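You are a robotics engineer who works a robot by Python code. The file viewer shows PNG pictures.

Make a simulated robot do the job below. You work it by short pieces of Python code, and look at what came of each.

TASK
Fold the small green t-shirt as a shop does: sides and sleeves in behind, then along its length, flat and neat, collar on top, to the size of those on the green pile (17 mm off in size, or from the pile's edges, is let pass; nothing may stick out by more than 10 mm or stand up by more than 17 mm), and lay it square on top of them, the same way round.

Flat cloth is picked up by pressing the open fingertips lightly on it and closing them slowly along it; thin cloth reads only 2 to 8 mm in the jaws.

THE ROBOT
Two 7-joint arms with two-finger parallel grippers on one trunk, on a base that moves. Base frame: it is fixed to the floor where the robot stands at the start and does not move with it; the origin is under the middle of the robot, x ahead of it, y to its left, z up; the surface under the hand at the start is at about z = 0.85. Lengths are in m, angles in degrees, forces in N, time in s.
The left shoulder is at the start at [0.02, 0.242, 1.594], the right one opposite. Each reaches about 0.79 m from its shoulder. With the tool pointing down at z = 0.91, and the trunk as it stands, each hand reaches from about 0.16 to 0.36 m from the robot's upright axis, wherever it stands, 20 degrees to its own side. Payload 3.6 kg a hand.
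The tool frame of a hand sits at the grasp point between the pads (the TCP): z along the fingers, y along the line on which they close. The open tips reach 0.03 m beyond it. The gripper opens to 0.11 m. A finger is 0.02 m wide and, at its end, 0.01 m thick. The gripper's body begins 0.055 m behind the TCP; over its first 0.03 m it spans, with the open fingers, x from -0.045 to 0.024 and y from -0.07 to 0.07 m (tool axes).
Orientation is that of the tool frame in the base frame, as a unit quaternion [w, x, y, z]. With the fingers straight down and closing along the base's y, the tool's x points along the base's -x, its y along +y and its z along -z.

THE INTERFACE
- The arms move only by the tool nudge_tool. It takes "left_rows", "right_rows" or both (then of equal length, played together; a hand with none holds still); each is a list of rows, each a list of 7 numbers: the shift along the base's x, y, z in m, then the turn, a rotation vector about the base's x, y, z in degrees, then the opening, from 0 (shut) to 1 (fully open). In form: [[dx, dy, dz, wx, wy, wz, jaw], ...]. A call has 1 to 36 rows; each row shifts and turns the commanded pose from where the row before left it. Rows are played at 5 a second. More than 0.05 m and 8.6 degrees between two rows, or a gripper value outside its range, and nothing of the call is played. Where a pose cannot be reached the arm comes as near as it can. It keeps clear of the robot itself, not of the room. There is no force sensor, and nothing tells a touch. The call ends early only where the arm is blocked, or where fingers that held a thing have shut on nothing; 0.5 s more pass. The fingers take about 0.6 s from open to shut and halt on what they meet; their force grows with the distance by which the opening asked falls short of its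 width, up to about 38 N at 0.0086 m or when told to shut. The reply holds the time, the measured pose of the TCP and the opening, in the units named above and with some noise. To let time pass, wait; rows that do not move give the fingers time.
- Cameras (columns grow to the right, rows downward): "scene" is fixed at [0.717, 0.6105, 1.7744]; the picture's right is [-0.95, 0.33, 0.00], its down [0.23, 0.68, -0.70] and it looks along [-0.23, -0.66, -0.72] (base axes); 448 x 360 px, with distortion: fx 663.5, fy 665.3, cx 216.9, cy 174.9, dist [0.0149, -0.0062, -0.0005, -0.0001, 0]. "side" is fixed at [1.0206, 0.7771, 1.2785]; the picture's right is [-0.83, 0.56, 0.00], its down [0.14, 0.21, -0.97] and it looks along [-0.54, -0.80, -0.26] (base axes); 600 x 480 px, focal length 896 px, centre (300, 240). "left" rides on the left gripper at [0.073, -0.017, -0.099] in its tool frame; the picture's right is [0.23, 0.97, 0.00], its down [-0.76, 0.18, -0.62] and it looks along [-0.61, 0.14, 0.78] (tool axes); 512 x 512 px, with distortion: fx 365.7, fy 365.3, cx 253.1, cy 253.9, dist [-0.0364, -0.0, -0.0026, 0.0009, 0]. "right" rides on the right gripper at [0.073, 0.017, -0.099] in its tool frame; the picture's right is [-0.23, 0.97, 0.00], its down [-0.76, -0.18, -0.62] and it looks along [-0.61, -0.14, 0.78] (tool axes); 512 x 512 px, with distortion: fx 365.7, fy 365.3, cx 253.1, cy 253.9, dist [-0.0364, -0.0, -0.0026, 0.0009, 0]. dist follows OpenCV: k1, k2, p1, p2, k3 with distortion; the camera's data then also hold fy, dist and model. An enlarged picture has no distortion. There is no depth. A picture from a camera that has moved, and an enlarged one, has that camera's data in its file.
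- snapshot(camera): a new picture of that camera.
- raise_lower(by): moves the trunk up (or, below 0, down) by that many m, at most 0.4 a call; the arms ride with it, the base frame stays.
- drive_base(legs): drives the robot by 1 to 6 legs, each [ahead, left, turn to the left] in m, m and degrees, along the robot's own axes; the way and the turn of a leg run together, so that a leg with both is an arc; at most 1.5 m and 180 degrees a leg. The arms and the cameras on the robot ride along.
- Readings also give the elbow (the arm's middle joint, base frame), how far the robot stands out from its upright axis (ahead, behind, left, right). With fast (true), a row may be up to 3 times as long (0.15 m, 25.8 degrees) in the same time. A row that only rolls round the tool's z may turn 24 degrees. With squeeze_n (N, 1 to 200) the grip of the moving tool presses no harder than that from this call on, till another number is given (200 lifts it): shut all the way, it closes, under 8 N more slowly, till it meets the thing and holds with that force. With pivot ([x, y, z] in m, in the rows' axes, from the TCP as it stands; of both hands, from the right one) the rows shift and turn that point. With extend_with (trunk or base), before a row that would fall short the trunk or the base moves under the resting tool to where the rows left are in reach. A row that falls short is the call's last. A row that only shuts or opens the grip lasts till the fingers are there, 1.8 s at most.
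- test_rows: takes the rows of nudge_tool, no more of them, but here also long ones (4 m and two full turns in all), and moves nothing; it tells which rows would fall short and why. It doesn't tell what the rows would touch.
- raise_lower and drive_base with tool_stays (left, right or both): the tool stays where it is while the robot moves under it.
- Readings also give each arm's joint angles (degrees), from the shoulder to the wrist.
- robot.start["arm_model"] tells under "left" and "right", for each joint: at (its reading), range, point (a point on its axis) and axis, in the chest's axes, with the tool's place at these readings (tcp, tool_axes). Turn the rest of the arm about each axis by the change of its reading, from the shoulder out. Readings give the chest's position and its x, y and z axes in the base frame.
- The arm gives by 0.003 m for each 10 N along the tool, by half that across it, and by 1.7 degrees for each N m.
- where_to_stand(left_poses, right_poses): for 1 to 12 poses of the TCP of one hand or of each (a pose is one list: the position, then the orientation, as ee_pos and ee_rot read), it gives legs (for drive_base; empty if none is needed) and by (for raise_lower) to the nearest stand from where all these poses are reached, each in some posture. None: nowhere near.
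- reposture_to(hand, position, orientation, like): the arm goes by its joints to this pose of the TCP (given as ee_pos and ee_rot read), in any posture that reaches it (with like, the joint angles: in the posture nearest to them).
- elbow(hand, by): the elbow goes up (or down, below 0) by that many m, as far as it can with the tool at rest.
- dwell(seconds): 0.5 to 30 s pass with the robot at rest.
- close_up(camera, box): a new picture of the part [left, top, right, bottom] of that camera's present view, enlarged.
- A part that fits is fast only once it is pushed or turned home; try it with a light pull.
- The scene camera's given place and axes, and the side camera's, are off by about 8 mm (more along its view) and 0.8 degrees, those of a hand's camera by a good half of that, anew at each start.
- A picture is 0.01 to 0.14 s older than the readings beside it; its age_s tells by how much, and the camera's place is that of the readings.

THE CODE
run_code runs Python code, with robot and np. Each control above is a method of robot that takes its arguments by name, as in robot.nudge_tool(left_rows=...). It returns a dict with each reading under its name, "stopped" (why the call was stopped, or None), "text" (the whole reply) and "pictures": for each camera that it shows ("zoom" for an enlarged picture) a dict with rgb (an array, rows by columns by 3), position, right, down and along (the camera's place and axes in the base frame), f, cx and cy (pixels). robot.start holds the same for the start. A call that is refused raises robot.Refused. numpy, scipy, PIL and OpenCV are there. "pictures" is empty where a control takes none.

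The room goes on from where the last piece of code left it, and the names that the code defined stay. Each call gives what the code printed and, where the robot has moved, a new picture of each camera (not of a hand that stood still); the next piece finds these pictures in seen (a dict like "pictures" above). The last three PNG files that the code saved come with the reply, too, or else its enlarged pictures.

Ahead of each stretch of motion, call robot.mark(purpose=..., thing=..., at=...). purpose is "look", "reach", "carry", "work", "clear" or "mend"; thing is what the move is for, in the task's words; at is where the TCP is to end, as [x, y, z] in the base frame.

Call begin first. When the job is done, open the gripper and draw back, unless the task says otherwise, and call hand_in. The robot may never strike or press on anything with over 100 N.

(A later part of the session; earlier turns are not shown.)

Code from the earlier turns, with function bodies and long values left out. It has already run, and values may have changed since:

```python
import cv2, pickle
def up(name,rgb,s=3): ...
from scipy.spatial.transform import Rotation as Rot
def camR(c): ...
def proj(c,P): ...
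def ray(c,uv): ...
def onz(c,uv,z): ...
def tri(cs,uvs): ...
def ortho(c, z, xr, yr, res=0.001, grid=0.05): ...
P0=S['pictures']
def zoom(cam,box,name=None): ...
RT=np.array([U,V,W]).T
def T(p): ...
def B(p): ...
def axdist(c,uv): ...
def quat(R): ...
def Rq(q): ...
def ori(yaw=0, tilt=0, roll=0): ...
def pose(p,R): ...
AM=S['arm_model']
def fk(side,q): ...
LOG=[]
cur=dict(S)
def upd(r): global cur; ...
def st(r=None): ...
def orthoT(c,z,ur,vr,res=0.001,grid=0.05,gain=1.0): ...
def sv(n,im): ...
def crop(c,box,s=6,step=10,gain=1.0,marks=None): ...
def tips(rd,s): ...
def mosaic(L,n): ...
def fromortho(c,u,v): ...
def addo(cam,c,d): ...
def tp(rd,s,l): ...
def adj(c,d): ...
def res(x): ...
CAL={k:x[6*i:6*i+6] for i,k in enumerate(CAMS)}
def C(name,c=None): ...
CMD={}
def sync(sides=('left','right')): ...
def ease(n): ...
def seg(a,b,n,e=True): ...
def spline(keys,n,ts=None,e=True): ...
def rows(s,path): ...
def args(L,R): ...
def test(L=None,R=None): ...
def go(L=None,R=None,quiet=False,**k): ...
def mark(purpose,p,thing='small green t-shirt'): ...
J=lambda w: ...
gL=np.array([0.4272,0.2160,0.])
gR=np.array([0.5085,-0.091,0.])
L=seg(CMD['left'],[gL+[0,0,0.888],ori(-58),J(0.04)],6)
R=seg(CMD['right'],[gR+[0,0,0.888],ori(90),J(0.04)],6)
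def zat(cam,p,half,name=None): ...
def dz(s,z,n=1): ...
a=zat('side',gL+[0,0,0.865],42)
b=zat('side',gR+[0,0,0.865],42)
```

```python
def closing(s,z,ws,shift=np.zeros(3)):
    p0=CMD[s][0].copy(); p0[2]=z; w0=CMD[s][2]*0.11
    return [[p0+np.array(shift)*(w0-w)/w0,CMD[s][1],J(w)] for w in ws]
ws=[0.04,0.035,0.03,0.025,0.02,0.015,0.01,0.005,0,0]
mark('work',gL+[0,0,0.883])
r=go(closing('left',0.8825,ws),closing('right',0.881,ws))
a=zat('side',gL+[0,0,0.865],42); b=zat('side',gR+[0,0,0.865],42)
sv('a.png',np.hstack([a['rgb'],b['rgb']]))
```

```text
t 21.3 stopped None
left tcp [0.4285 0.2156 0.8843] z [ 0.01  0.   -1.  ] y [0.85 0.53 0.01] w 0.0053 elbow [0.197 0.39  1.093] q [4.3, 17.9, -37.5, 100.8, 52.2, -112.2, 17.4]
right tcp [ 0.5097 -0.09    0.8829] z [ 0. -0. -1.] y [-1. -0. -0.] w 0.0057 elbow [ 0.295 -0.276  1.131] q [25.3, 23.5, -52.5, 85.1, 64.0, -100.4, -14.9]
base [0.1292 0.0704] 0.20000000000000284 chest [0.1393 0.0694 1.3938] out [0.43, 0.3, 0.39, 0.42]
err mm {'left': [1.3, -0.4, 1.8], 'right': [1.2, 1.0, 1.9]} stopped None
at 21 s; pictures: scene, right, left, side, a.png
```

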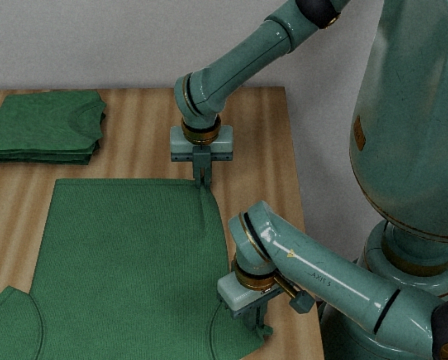

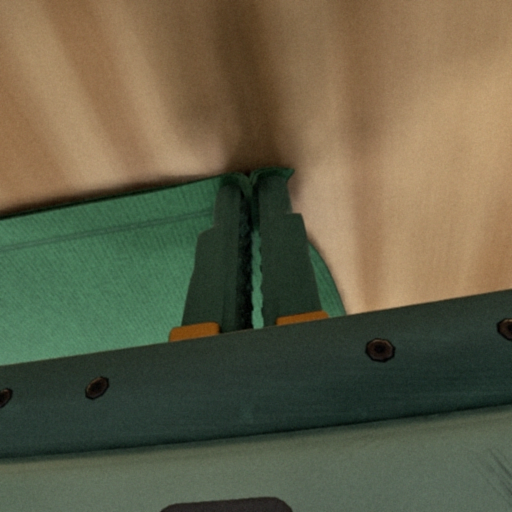

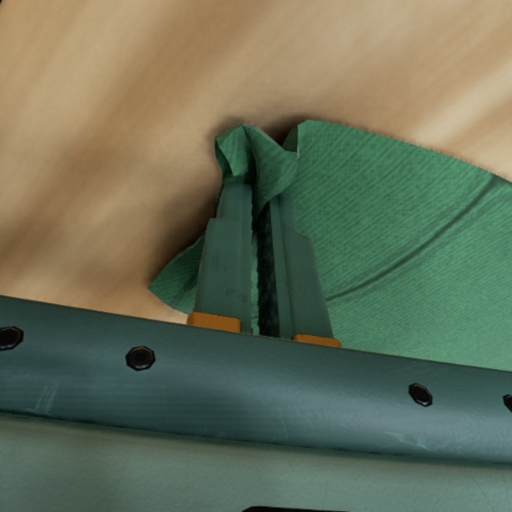

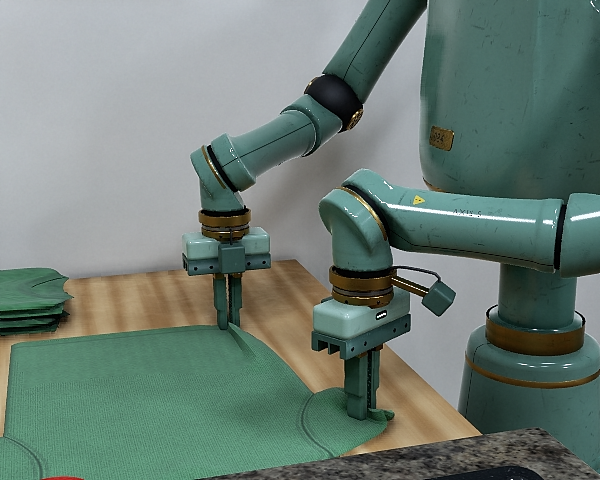

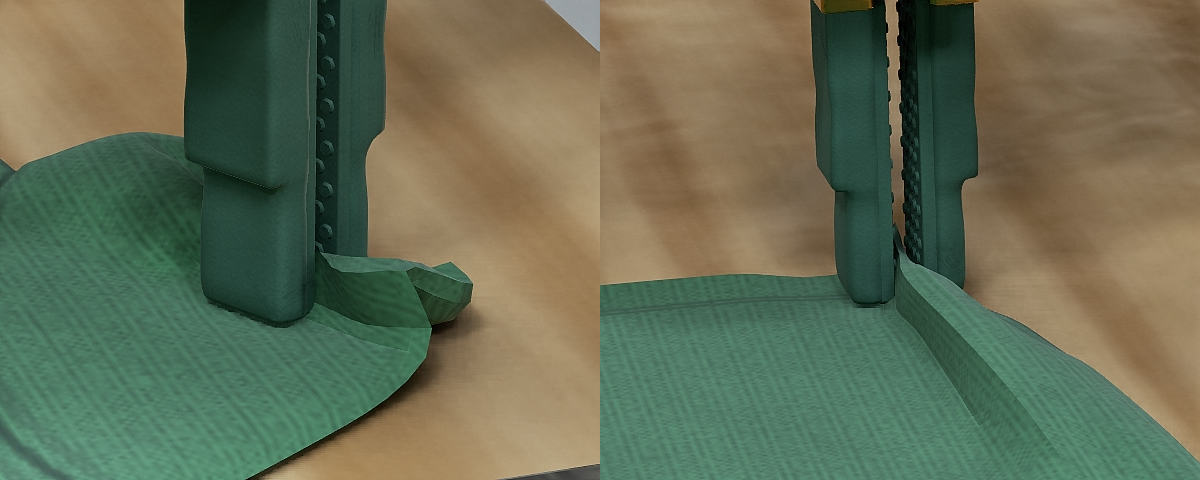

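```python
def rel(s,d,R=None,j=None): return [CMD[s][0]+np.array(d,float),CMD[s][1] if R is None else R,CMD[s][2] if j is None else j]
L=spline([CMD['left'],rel('left',[-0.012,0,0.014]),rel('left',[-0.10,0,0.018])],14,ts=[0,0.22,1])
R=spline([CMD['right'],rel('right',[-0.012,0,0.012]),rel('right',[-0.10,0,0.014])],14,ts=[0,0.22,1])
t=test(L,R)
if 'every row is in reach' in t['text']:
    mark('work',L[-1][0]); r=go(L,R)
    sv('a.png',orthoT(C('scene'),0.855,(0.28,0.95),(-0.40,0.35),gain=1.4))
```

```text
max step [(np.float64(0.01), np.float64(0.0)), (np.float64(0.01), np.float64(0.0))]
every row is in reach
t 24.5 stopped None
left tcp [0.3279 0.2167 0.8994] z [ 0.01  0.   -1.  ] y [0.85 0.53 0.01] w 0.0034 elbow [0.12  0.418 1.102] q [-10.5, 23.5, -40.2, 118.0, 46.9, -114.2, 25.1]
right tcp [ 0.4094 -0.0911  0.8942] z [-0. -0. -1.] y [-1. -0.  0.] w 0.0053 elbow [ 0.235 -0.318  1.127] q [13.8, 32.1, -55.4, 106.6, 61.3, -105.1, -1.6]
base [0.1292 0.0704] 0.20000000000000284 chest [0.1398 0.0693 1.3938] out [0.33, 0.3, 0.42, 0.46]
err mm {'left': [0.7, 0.7, -1.1], 'right': [0.9, -0.1, -0.8]} stopped None
at 25 s; pictures: scene, right, left, side, a.png
```

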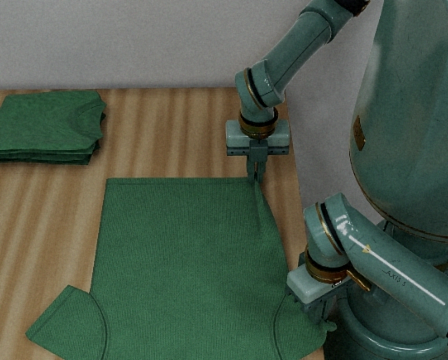

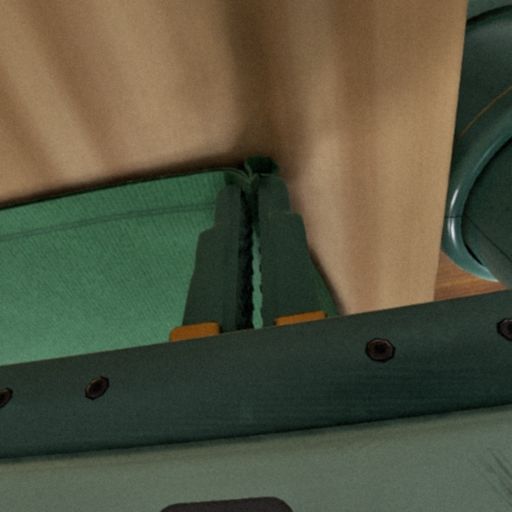

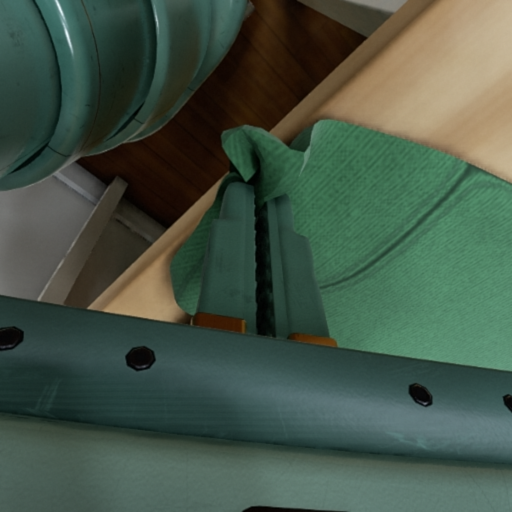

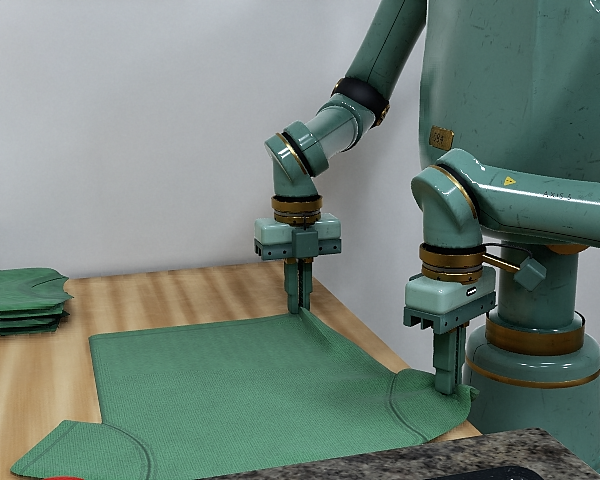

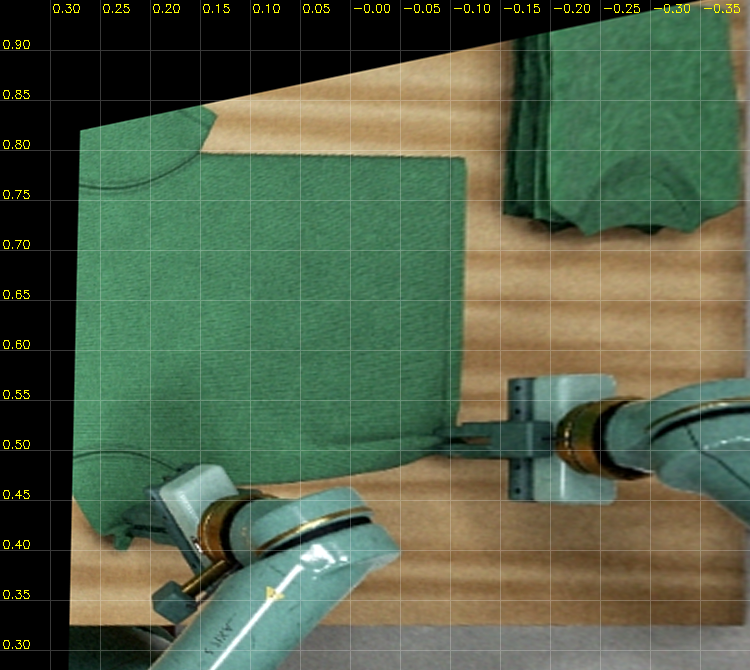

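```python
P4=dict(seen)
sv('a.png',np.hstack([orthoT(C('scene'),0.855,(0.28,0.85),(-0.20,0.35),gain=1.4),orthoT(C('side'),0.855,(0.28,0.85),(-0.20,0.35),gain=1.0)]))
a=zat('side',CMD['left'][0]-[-0.02,0,0.025],50); b=zat('side',CMD['right'][0]-[0,0,0.025],42)
sv('b.png',np.hstack([a['rgb'],b['rgb']]))
a=zoom('left',[150,100,370,320]); b=zoom('right',[170,120,330,280]); sv('c.png',np.hstack([a['rgb'],b['rgb']]))
def chest(rd): return np.array(rd['chest position']),np.array(rd['chest axes']).T
def fkw(s,q,rd):
    c,A=chest(rd); p,R,pts=fk(s,q); return c+A@p,A@R,c+pts@A.T
def simik(s,path,rd=None,q=None,sub=4):
    rd=rd or cur; q=np.array(rd[s+'_joint angles'] if q is None else q,float); out=[]
    rng=np.array(AM[s]['range'])
    for P,Q,_ in path:
        for it in range(sub):
            p,R,pts=fkw(s,q,rd); Jm=np.zeros((6,7))
            for i in range(7):
                q2=q.copy(); q2[i]+=0.1; p2,R2,_=fkw(s,q2,rd)
                Jm[:3,i]=(p2-p)/0.1; Jm[3:,i]=Rot.from_matrix(R2@R.T).as_rotvec()*0.3/0.1
            e=np.r_[B(P)-p,Rot.from_matrix(Q@R.T).as_rotvec()*0.3]
            q=np.clip(q+Jm.T@np.linalg.solve(Jm@Jm.T+1e-8*np.eye(6),e),rng[:,0],rng[:,1])
        p,R,pts=fkw(s,q,rd); out.append((q.copy(),T(pts[3]),np.linalg.norm(B(P)-p)))
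    return out
prev=LOG[-2]
for s,P in (('left',L),('right',R)):
    o=simik(s,P,prev); print(s,o[-1][0].round(1),o[-1][1])
```

```text
left [ -10.5   23.4  -40.1  118.    47.4 -114.6   25.1] [0.1201 0.4179 1.1015]
right [  13.4   32.   -54.9  106.8   61.2 -105.3   -1.9] [ 0.2329 -0.3174  1.1259]
at 25 s; pictures: a.png, b.png, c.png
```

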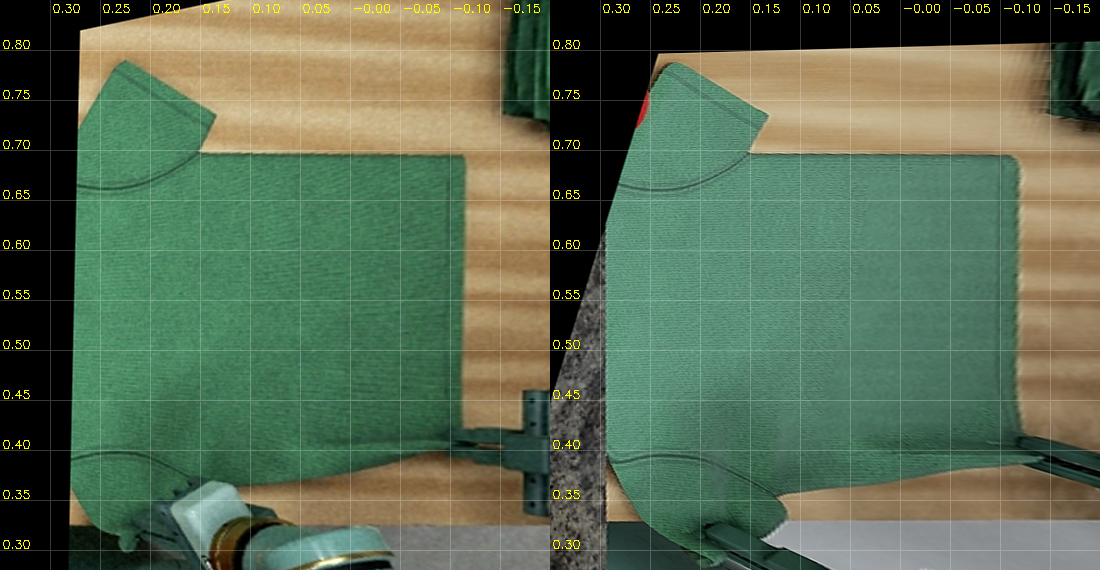

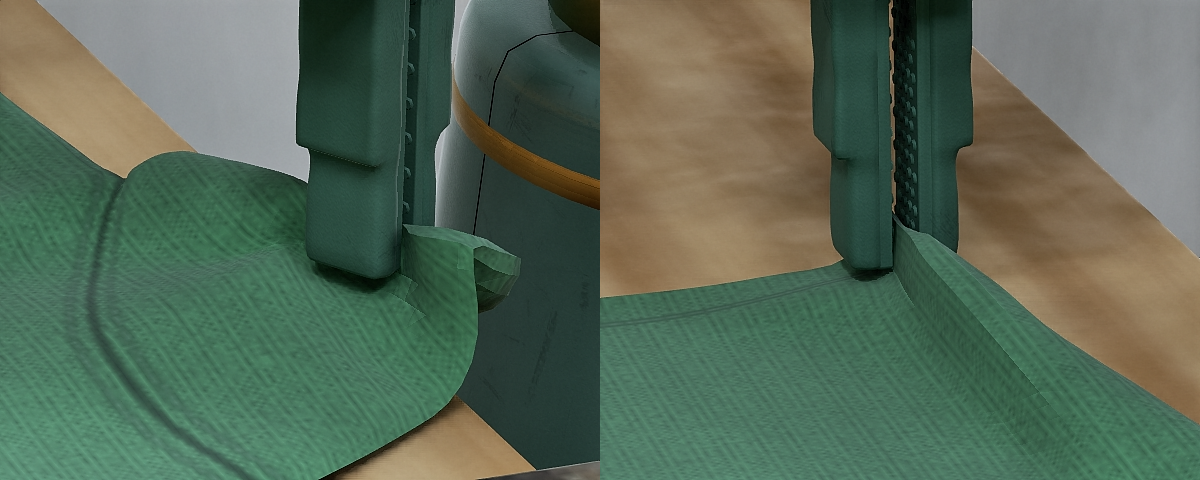

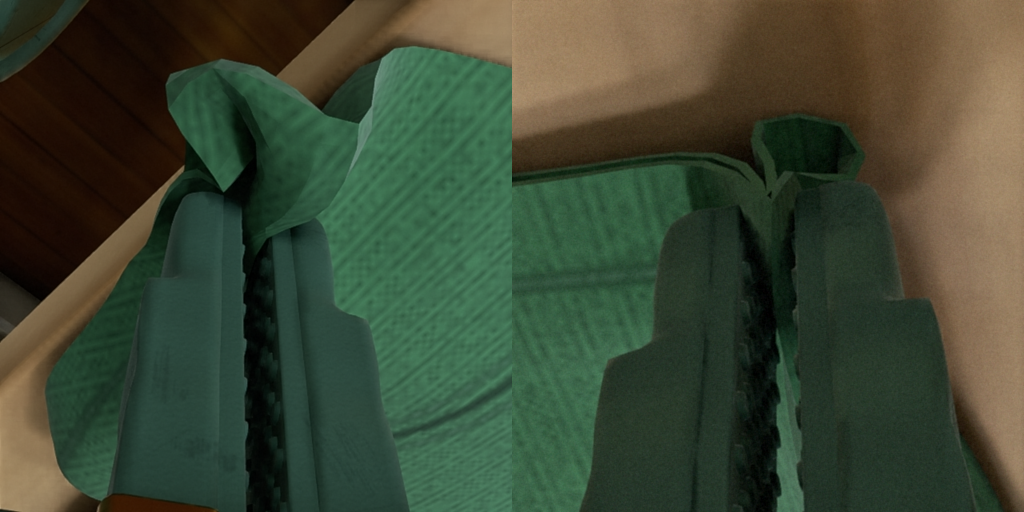

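```python
ZT=0.852
def tcp_from_tip(tip,R): return np.array(tip,float)-0.03*(RT.T@R)[:,2]
def tip_of(k): return k[0]+0.03*(RT.T@k[1])[:,2]
def K(tip,R,j=0.): return [tcp_from_tip(tip,R),R,j]
f=0.4395
tl=tip_of(CMD['left']); tr=tip_of(CMD['right']); print(tl,tr)
keysL=[CMD['left'],K([f-0.085,0.2165,ZT+0.062],ori(-68,0)),K([f-0.045,0.217,ZT+0.093],ori(-79,0)),K([f,0.217,ZT+0.103],ori(-90,-3)),
       K([f+0.045,0.217,ZT+0.092],ori(-101,-8)),K([f+0.083,0.217,ZT+0.06],ori(-112,-14)),K([f+0.103,0.217,ZT+0.022],ori(-122,-20))]
keysR=[CMD['right'],K([f-0.022,-0.092,ZT+0.028],ori(90,0)),K([f-0.011,-0.093,ZT+0.040],ori(90,-3)),K([f+0.001,-0.094,ZT+0.044],ori(90,-9)),
       K([f+0.012,-0.095,ZT+0.039],ori(90,-16)),K([f+0.021,-0.096,ZT+0.028],ori(90,-23)),K([f+0.026,-0.096,ZT+0.016],ori(90,-30))]
LA=spline(keysL,22); RA=spline(keysR,22)
for s,P in (('left',LA),('right',RA)):
    for q,e,er in simik(s,P)[::3]: print(s,q.round(0),e.round(3),round(er,4))
t=test(LA,RA)
```

```text
[0.3272 0.216  0.8705] [ 0.4085 -0.091   0.865 ]
left [ -10.   23.  -40.  119.   49. -117.   25.] [0.123 0.418 1.101] 0.0
left [  -7.   23.  -38.  122.   57. -126.   23.] [0.139 0.415 1.098] 0.0
left [  -1.   21.  -37.  123.   69. -138.   21.] [0.172 0.408 1.096] 0.0
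left [   9.   20.  -36.  117.   81. -146.   16.] [0.22  0.4   1.099] 0.0
left [  18.   17.  -35.  104.   87. -146.    2.] [0.267 0.385 1.109] 0.0
left [  25.   12.  -33.   86.   84. -141.  -20.] [0.304 0.359 1.12 ] 0.0
left [  31.    8.  -33.   68.   78. -132.  -40.] [0.335 0.338 1.135] 0.0
left [  36.    5.  -35.   53.   74. -124.  -55.] [0.357 0.321 1.151] 0.0
right [  14.   32.  -55.  107.   62. -106.   -1.] [ 0.235 -0.319  1.127] 0.0
right [  15.   32.  -55.  108.   64. -108.   -0.] [ 0.24  -0.32   1.129] 0.0
right [  17.   32.  -54.  107.   70. -112.    1.] [ 0.252 -0.318  1.132] 0.0
right [  21.   30.  -53.  103.   78. -117.    1.] [ 0.271 -0.309  1.135] 0.0
right [  26.   27.  -53.   94.   87. -121.   -1.] [ 0.294 -0.295  1.139] 0.0
right [  30.   24.  -53.   83.   93. -124.   -4.] [ 0.314 -0.276  1.141] 0.0
right [  32.   20.  -53.   72.   97. -126.   -7.] [ 0.33  -0.256  1.144] 0.0
right [  34.   17.  -53.   64.   99. -127.  -10.] [ 0.341 -0.24   1.147] 0.0
max step [(np.float64(0.017), np.float64(4.1)), (np.float64(0.006), np.float64(2.4))]
every row is in reach
at 25 s; pictures: scene, side
```

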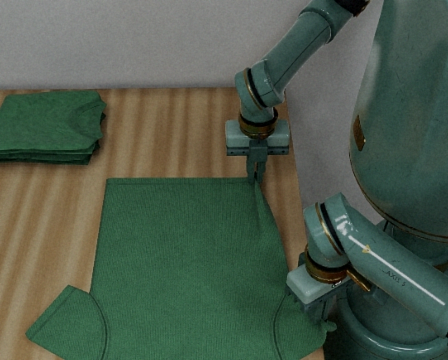

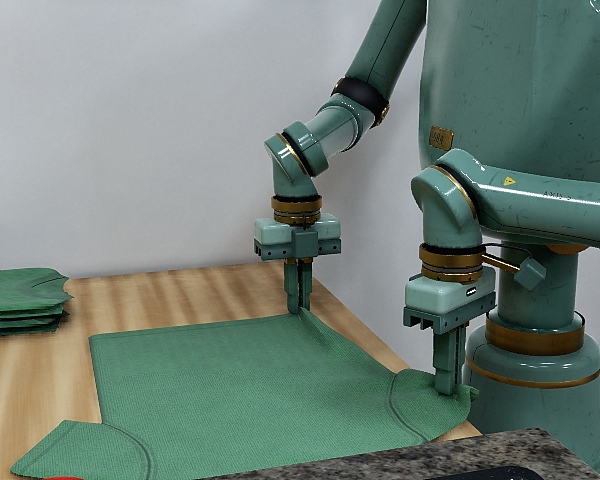

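```python
mark('work',LA[-1][0])
r=go(LA[:14],RA[:14])
a=zat('side',[0.45,0.12,0.89],110); b=zat('scene',[0.45,0.07,0.88],110)
sv('a.png',a['rgb']); sv('b.png',cv2.resize(np.clip(b['rgb']*1.4,0,255).astype(np.uint8),None,fx=1.6,fy=1.6))
```

```text
t 28.2 stopped None
left tcp [0.4901 0.2172 0.9731] z [-0.14  0.   -0.99] y [ 0.97 -0.19 -0.14] w 0.0034 elbow [0.288 0.39  1.118] q [22.1, 17.8, -37.7, 98.8, 87.9, -141.9, -4.3]
right tcp [ 0.4608 -0.0943  0.9198] z [-0.27  0.   -0.96] y [-0.96  0.    0.27] w 0.0049 elbow [ 0.3   -0.289  1.138] q [26.8, 26.1, -52.0, 90.8, 89.4, -122.3, -1.3]
base [0.1292 0.0704] 0.20000000000000284 chest [0.14   0.0696 1.3929] out [0.44, 0.3, 0.39, 0.44]
err mm {'left': [1.0, 0.2, -0.5], 'right': [0.9, 0.7, 0.0]} stopped None
at 28 s; pictures: scene, right, left, side, a.png, b.png
```

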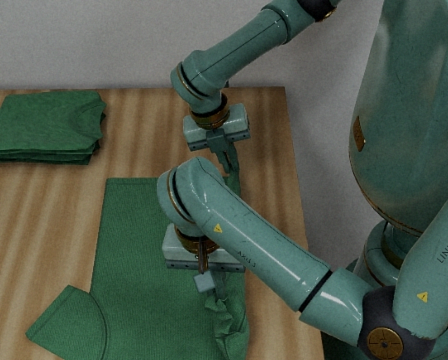

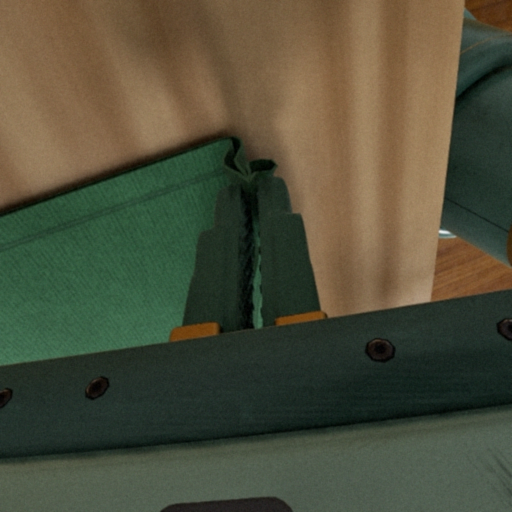

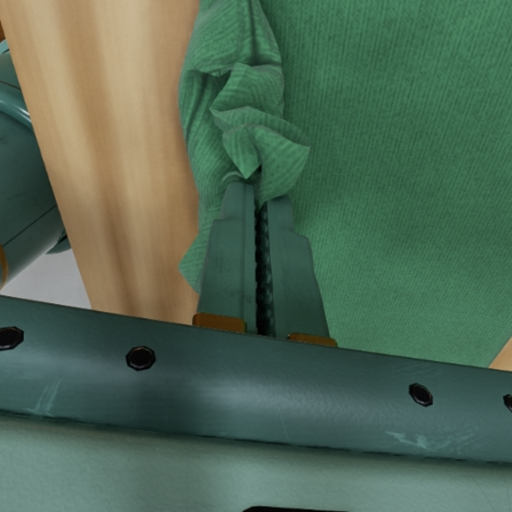

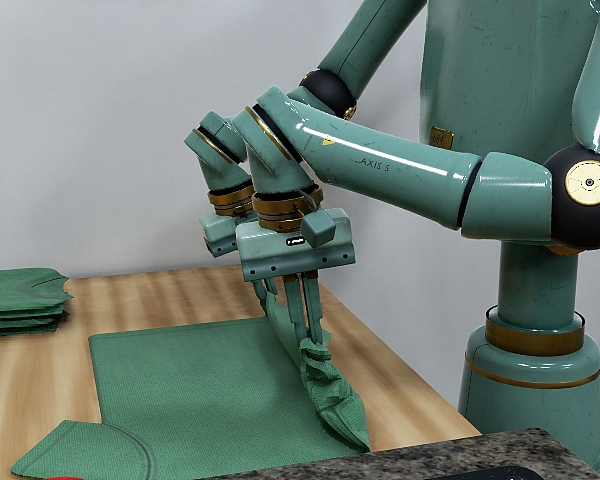

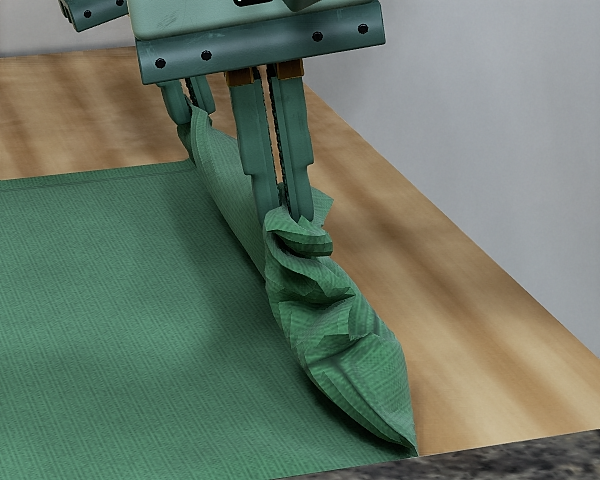

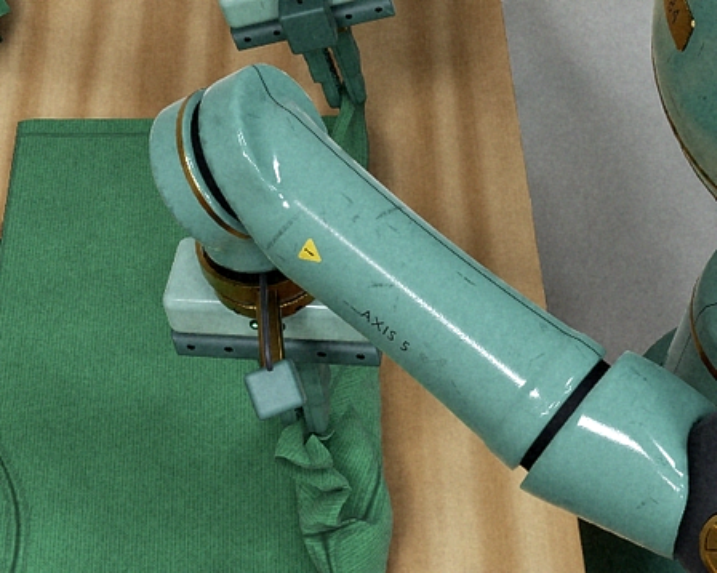

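```python
r=go(LA[14:],RA[14:])
def views(r,ur=(0.33,0.83),vr=(-0.20,0.38),z=0.857,name='c.png'):
    p=r['pictures']
    sv(name,np.vstack([np.hstack([orthoT(C('scene',p['scene']),z,ur,vr,gain=1.4),orthoT(C('side',p['side']),z,ur,vr)]),
       np.hstack([orthoT(C(s,p[s] if s in p else seen.get(s,P4[s])),z,ur,vr,gain=1.15) for s in ('left','right')])]))
def snap(): 
    return {'pictures':{k:robot.snapshot(camera=k)['pictures'][k] for k in ('scene','side','left','right')}}
views(snap())
a=zat('side',[0.47,0.12,0.87],110); sv('a.png',a['rgb'])
```

```text
t 30.7 stopped None
left tcp [0.5542 0.2174 0.901 ] z [-0.35  0.   -0.94] y [ 0.8  -0.53 -0.29] w 0.0034 elbow [0.361 0.327 1.153] q [37.3, 6.1, -38.3, 52.7, 76.8, -122.4, -54.2]
right tcp [ 0.4819 -0.0957  0.8936] z [-0.5   0.   -0.87] y [-0.87  0.    0.5 ] w 0.0034 elbow [ 0.34  -0.24   1.146] q [34.4, 16.8, -52.6, 64.4, 98.7, -127.2, -9.8]
base [0.1292 0.0704] 0.20000000000000284 chest [0.1404 0.0695 1.3929] out [0.55, 0.3, 0.33, 0.39]
err mm {'left': [1.4, 0.4, -1.2], 'right': [1.4, 0.3, -0.4]} stopped None
at 31 s; pictures: scene, right, left, side, c.png, a.png
```

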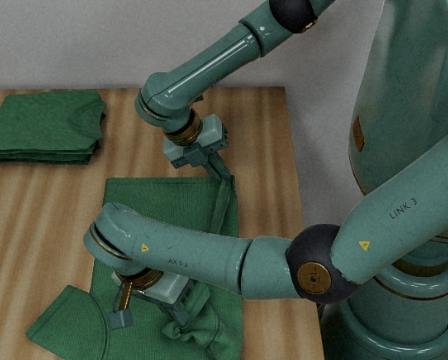

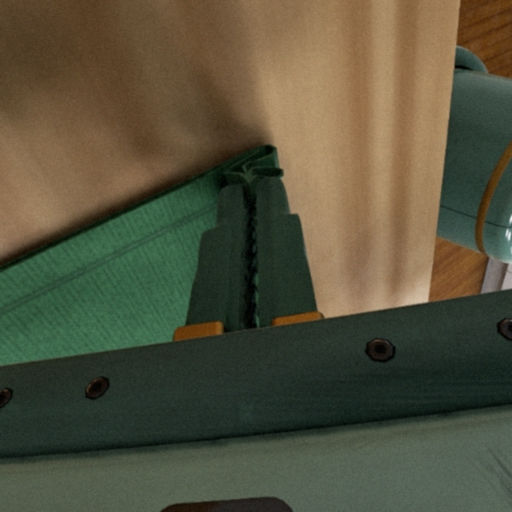

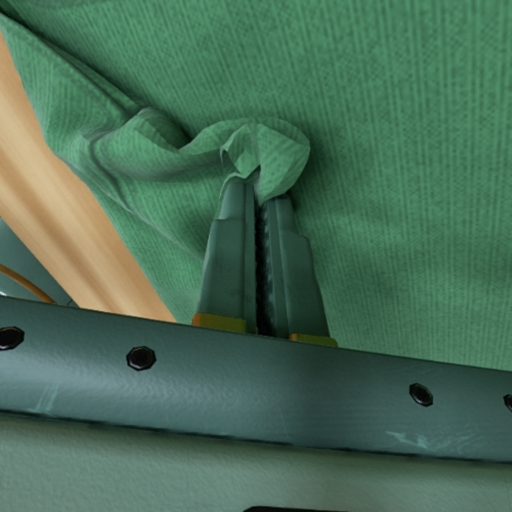

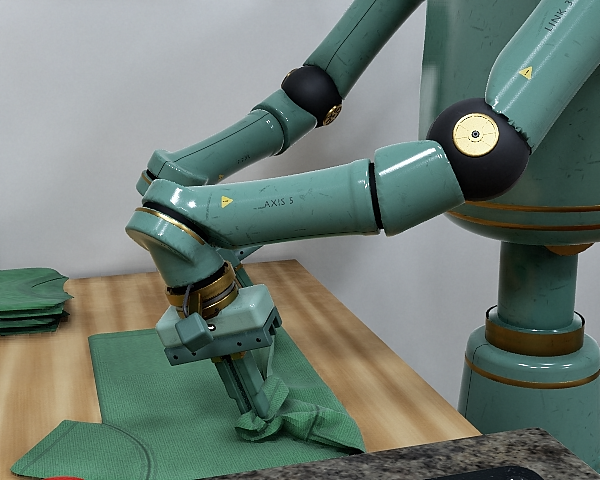

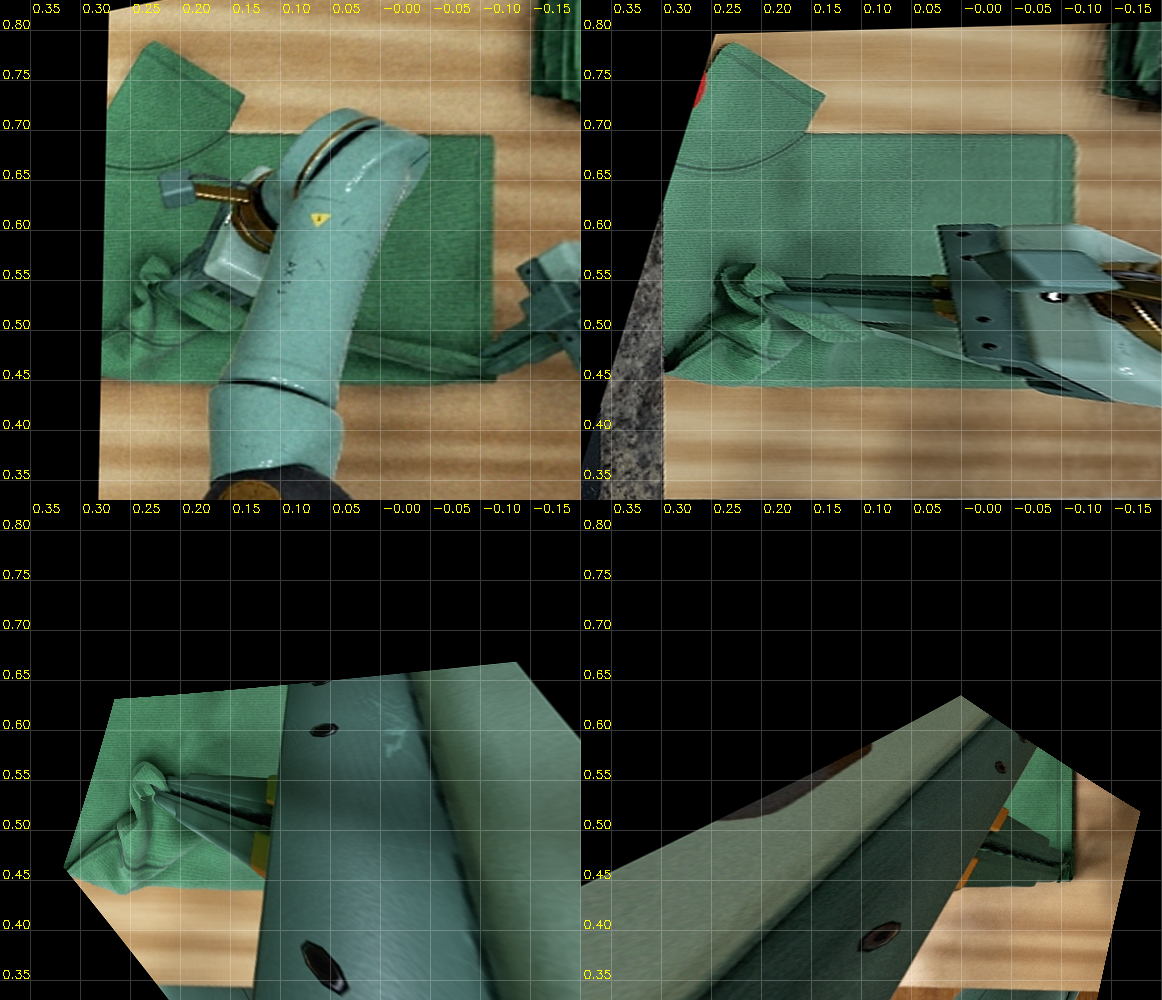

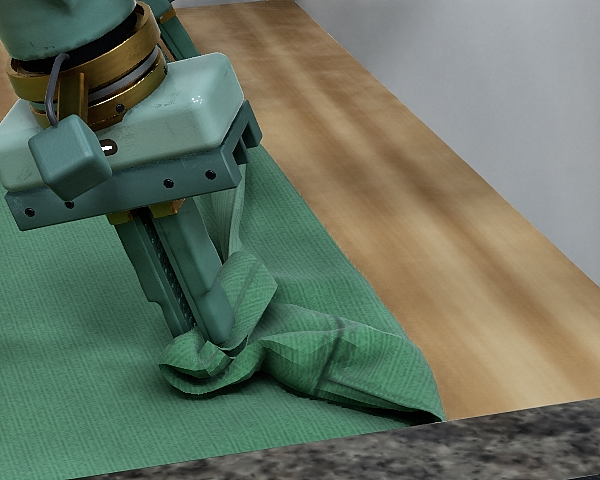

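```python
L=seg(CMD['left'],rel('left',[0.013,-0.006,0.004],j=J(0.03)),5); R=seg(CMD['right'],rel('right',[0.014,0,0.005],j=J(0.028)),5)
mark('clear',L[-1][0])
r=go(L,R)
a=zat('side',[0.50,0.2,0.87],70); b=zoom('right',[130,90,370,330]); c=zoom('left',[60,40,400,380]); sv('a.png',a['rgb']); sv('b.png',np.hstack([c['rgb'],b['rgb']]))
```

```text
t 32.1 stopped None
left tcp [0.5669 0.2112 0.9052] z [-0.35 -0.   -0.94] y [ 0.8  -0.53 -0.29] w 0.0304 elbow [0.375 0.315 1.164] q [40.5, 4.0, -38.5, 47.3, 75.7, -120.6, -56.3]
right tcp [ 0.496  -0.0955  0.8988] z [-0.5   0.   -0.87] y [-0.87  0.    0.5 ] w 0.0281 elbow [ 0.351 -0.233  1.152] q [36.6, 15.4, -52.3, 60.8, 99.1, -127.7, -11.0]
base [0.1292 0.0704] 0.20000000000000284 chest [0.1403 0.0696 1.3929] out [0.56, 0.3, 0.32, 0.38]
err mm {'left': [1.1, 0.2, -1.0], 'right': [1.5, 0.5, -0.2]} stopped None
at 32 s; pictures: scene, right, left, side, a.png, b.png
```

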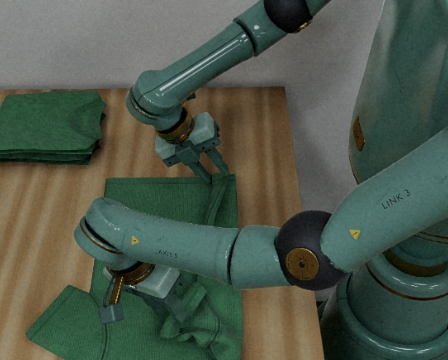

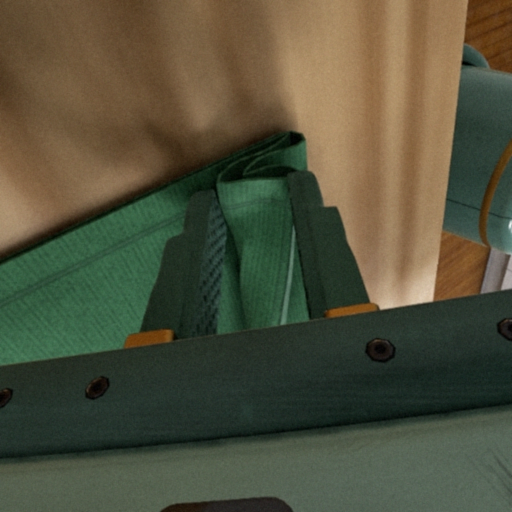

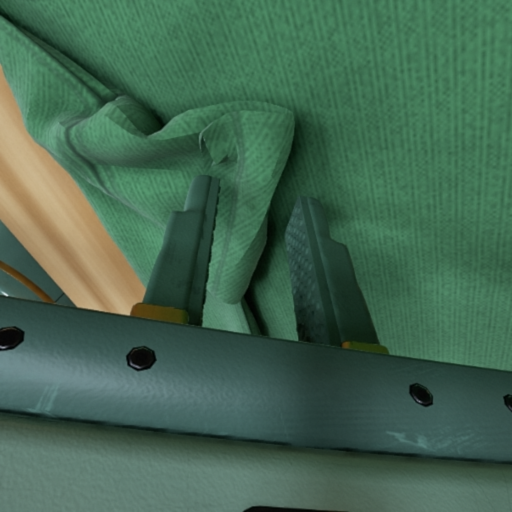

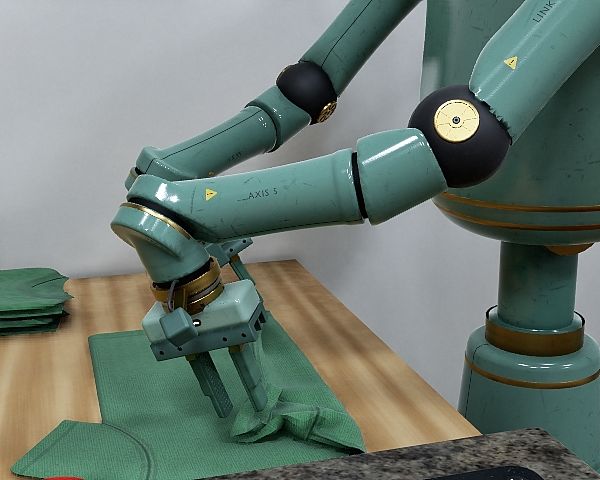

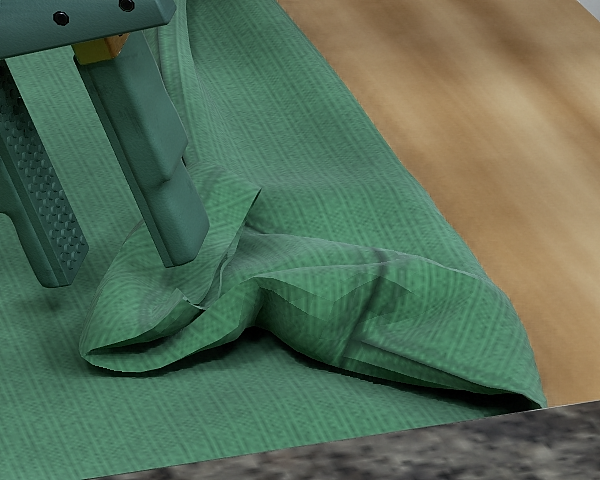

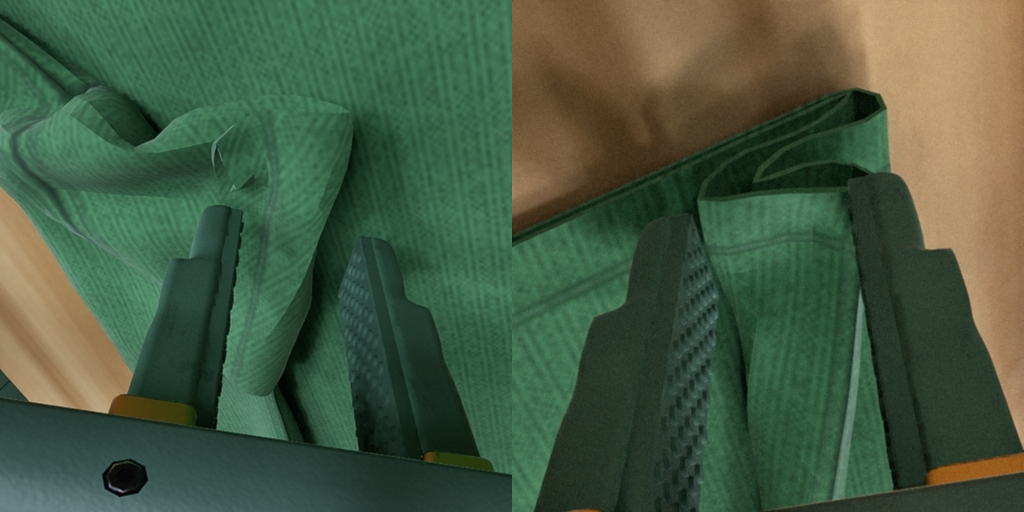

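```python
aS=a; cL=C('left',c); bR=C('right',b)
for nm,p1,p2 in [('apex top',(82,353),(350,110)),('curl',(200,307),(218,160)),('low corner',(261,188),(228,375)),('kink',(262,290),(160,125))]:
    p,e=tri([aS,cL],[p1,p2]); print(nm,T(p),e)
print(T(onz(bR,[(368,93),(188,195),(340,180)],0.862)),T(onz(bR,[(188,195),(340,180),(335,260),(315,500)],0.870)))
def fing(k,sg): 
    R=RT.T@k[1]; return k[0]+0.03*R[:,2]+sg*k[2]*0.055*R[:,1]
print(fing(CMD['left'],-1),fing(CMD['right'],1))
zs=zat('scene',[0.49,0.05,0.86],110); sv('a.png',orthoT(zs,0.865,(0.40,0.66),(-0.16,0.30),0.0005,0.02,1.5))
```

```text
apex top [0.5792 0.2442 0.8656] [0.0009, 0.0009]
curl [0.5433 0.241  0.8727] [0.0012, 0.0012]
low corner [0.499  0.1476 0.8638] [0.0013, 0.0013]
kink [0.5308 0.2536 0.8789] [0.0053, 0.0053]
[[ 0.4481 -0.109   0.862 ]
 [ 0.4912 -0.1057  0.862 ]
 [ 0.4582 -0.0939  0.862 ]] [[ 0.4937 -0.1096  0.87  ]
 [ 0.4627 -0.0985  0.87  ]
 [ 0.4675 -0.0819  0.87  ]
 [ 0.4868 -0.0195  0.87  ]]
[0.5435 0.2189 0.8824] [ 0.4674 -0.096   0.88  ]
at 32 s; pictures: a.png
```

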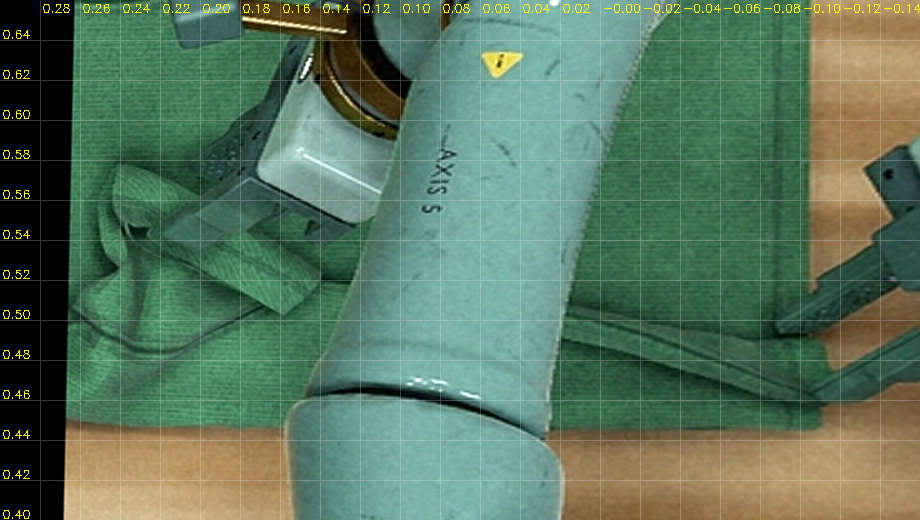

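```python
def KF(tip,R,w,sg):
    Rt=RT.T@R; return [np.array(tip,float)-0.03*Rt[:,2]-sg*w/2*Rt[:,1],R,J(w)]
d=np.array([0.87,-0.49,0])
p0=np.array([0.518,0.215,0.8625])
keysL=[CMD['left'],KF(p0+[0.002,0,0.016],ori(-121,-5),0.055,-1),KF(p0,ori(-120,3),0.06,-1),KF(p0+0.045*d-[0,0,0.001],ori(-120,3),0.06,-1),KF(p0+0.09*d-[0,0,0.002],ori(-120,3),0.06,-1),KF(p0+0.105*d+[0,0,0.015],ori(-120,5),0.06,-1)]
q0=np.array([0.4545,-0.091,0.861]); e=np.array([1.,0,0])
keysR=[CMD['right'],KF(q0+[0,0,0.015],ori(90,-10),0.048,1),KF(q0,ori(90,0),0.052,1),KF(q0+0.04*e-[0,0,0.001],ori(90,2),0.052,1),KF(q0+0.08*e-[0,0,0.002],ori(90,3),0.052,1),KF(q0+0.095*e+[0,0,0.015],ori(90,5),0.052,1)]
ts=[0,1.2,2,3.3,4.6,5.2]
L=spline(keysL,22,ts,e=False); R=spline(keysR,22,ts,e=False)
t=test(L,R)
if 'every row is in reach' in t['text']:
    mark('work',L[-1][0]); r=go(L,R)
    views(snap())
    a=zat('side',[0.50,0.14,0.87],100); sv('a.png',a['rgb'])
```

```text
max step [(np.float64(0.011), np.float64(3.0)), (np.float64(0.011), np.float64(3.9))]
every row is in reach
t 37.0 stopped None
left tcp [0.634  0.149  0.9091] z [ 0.09 -0.   -1.  ] y [ 0.86 -0.5   0.08] w 0.0604 elbow [0.374 0.292 1.165] q [40.9, 0.1, -44.3, 50.6, 51.8, -93.0, -59.0]
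right tcp [ 0.5742 -0.0901  0.9072] z [ 0.08 -0.   -1.  ] y [-1.   -0.   -0.08] w 0.0524 elbow [ 0.328 -0.26   1.144] q [32.0, 20.5, -50.9, 78.2, 62.7, -98.2, -19.7]
base [0.1292 0.0704] 0.20000000000000284 chest [0.1404 0.0695 1.3931] out [0.56, 0.3, 0.31, 0.41]
err mm {'left': [1.4, 0.4, -0.6], 'right': [1.4, 0.9, -1.0]} stopped None
at 37 s; pictures: scene, right, left, side, c.png, a.png
```

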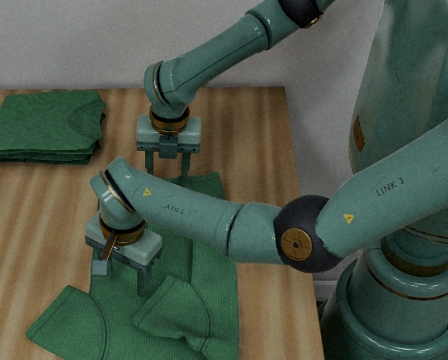

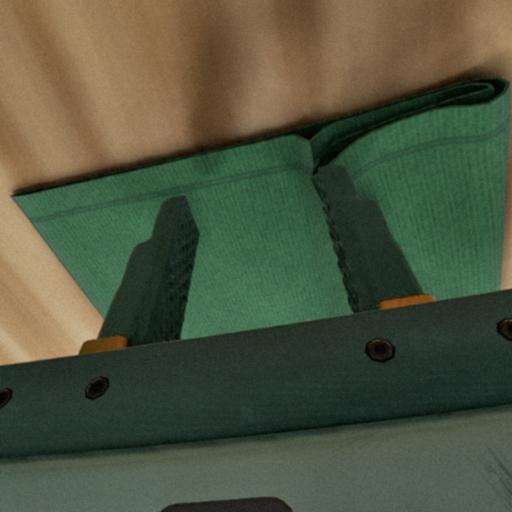

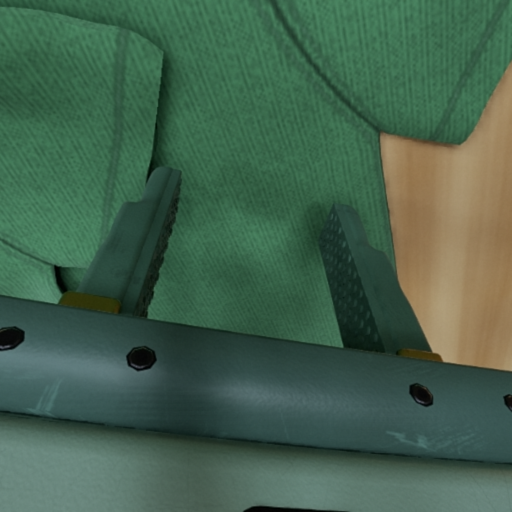

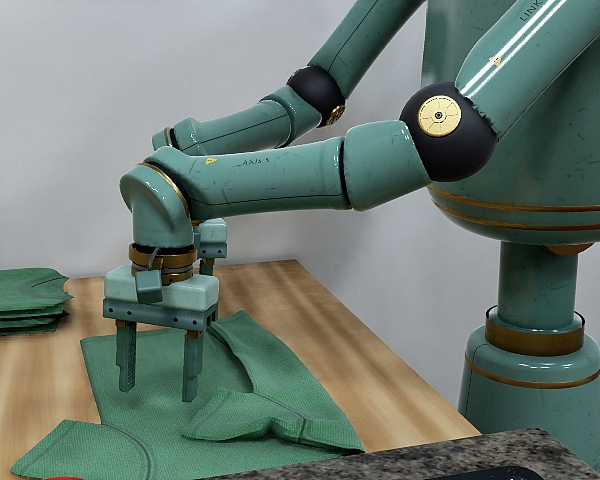

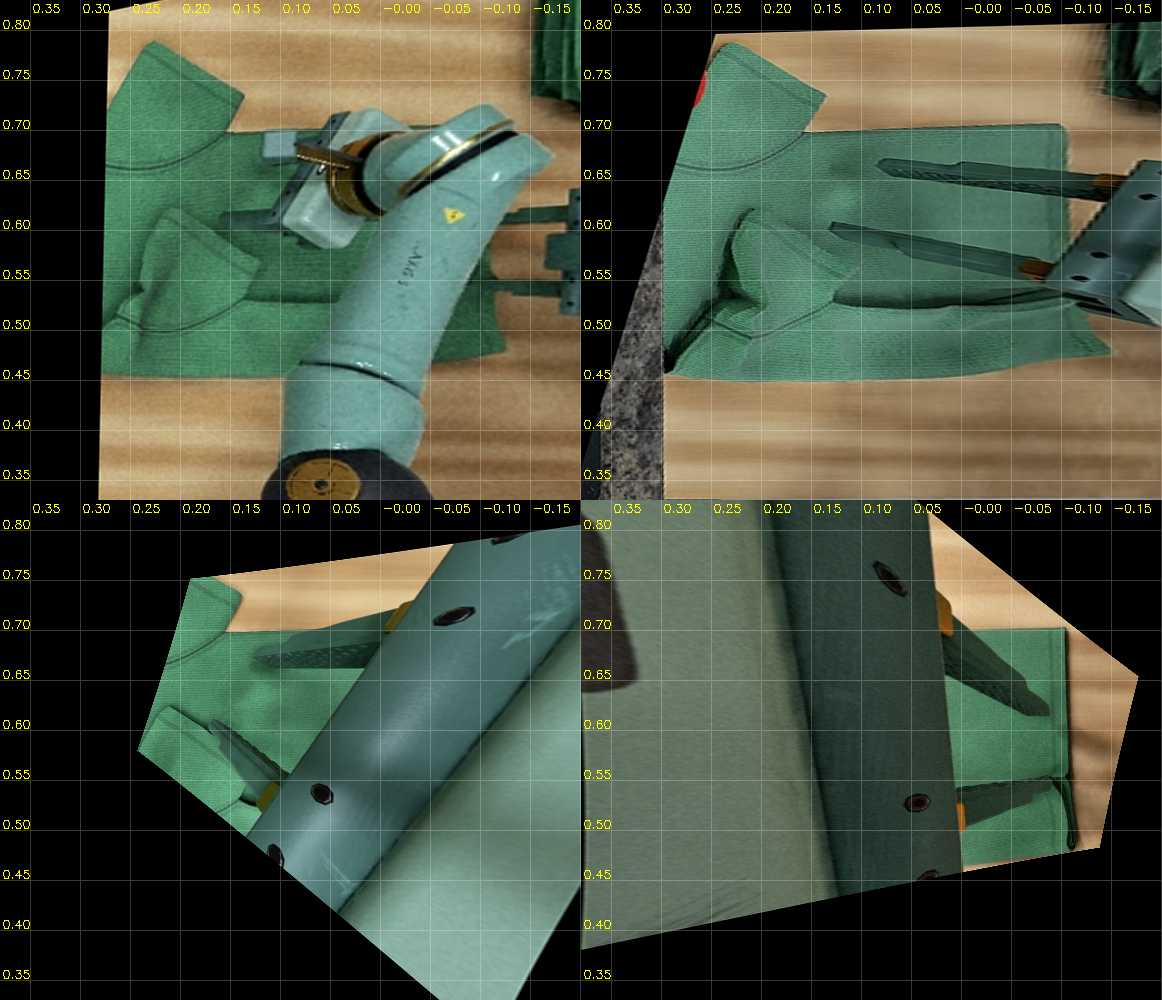

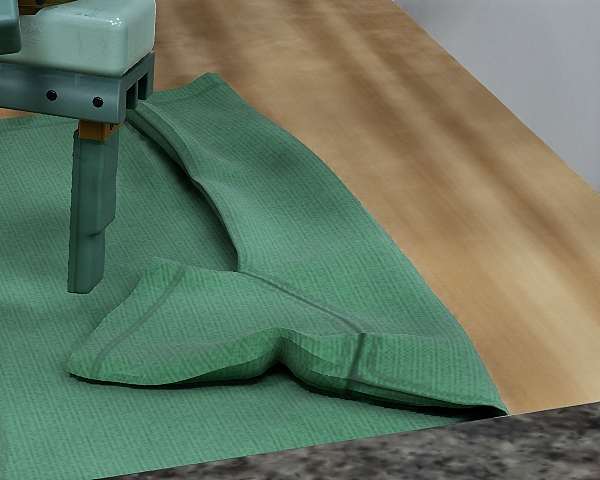

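```python
b=zoom('right',[270,30,512,272],'a.png'); bR=C('right',b)
a=zat('side',[0.53,-0.02,0.865],45,'b.png')
zs=zat('scene',[0.55,0.05,0.86],120); sv('c.png',orthoT(zs,0.86,(0.42,0.72),(-0.16,0.30),0.0005,0.02,1.6))
```

```text
at 37 s; pictures: a.png, b.png, c.png
```

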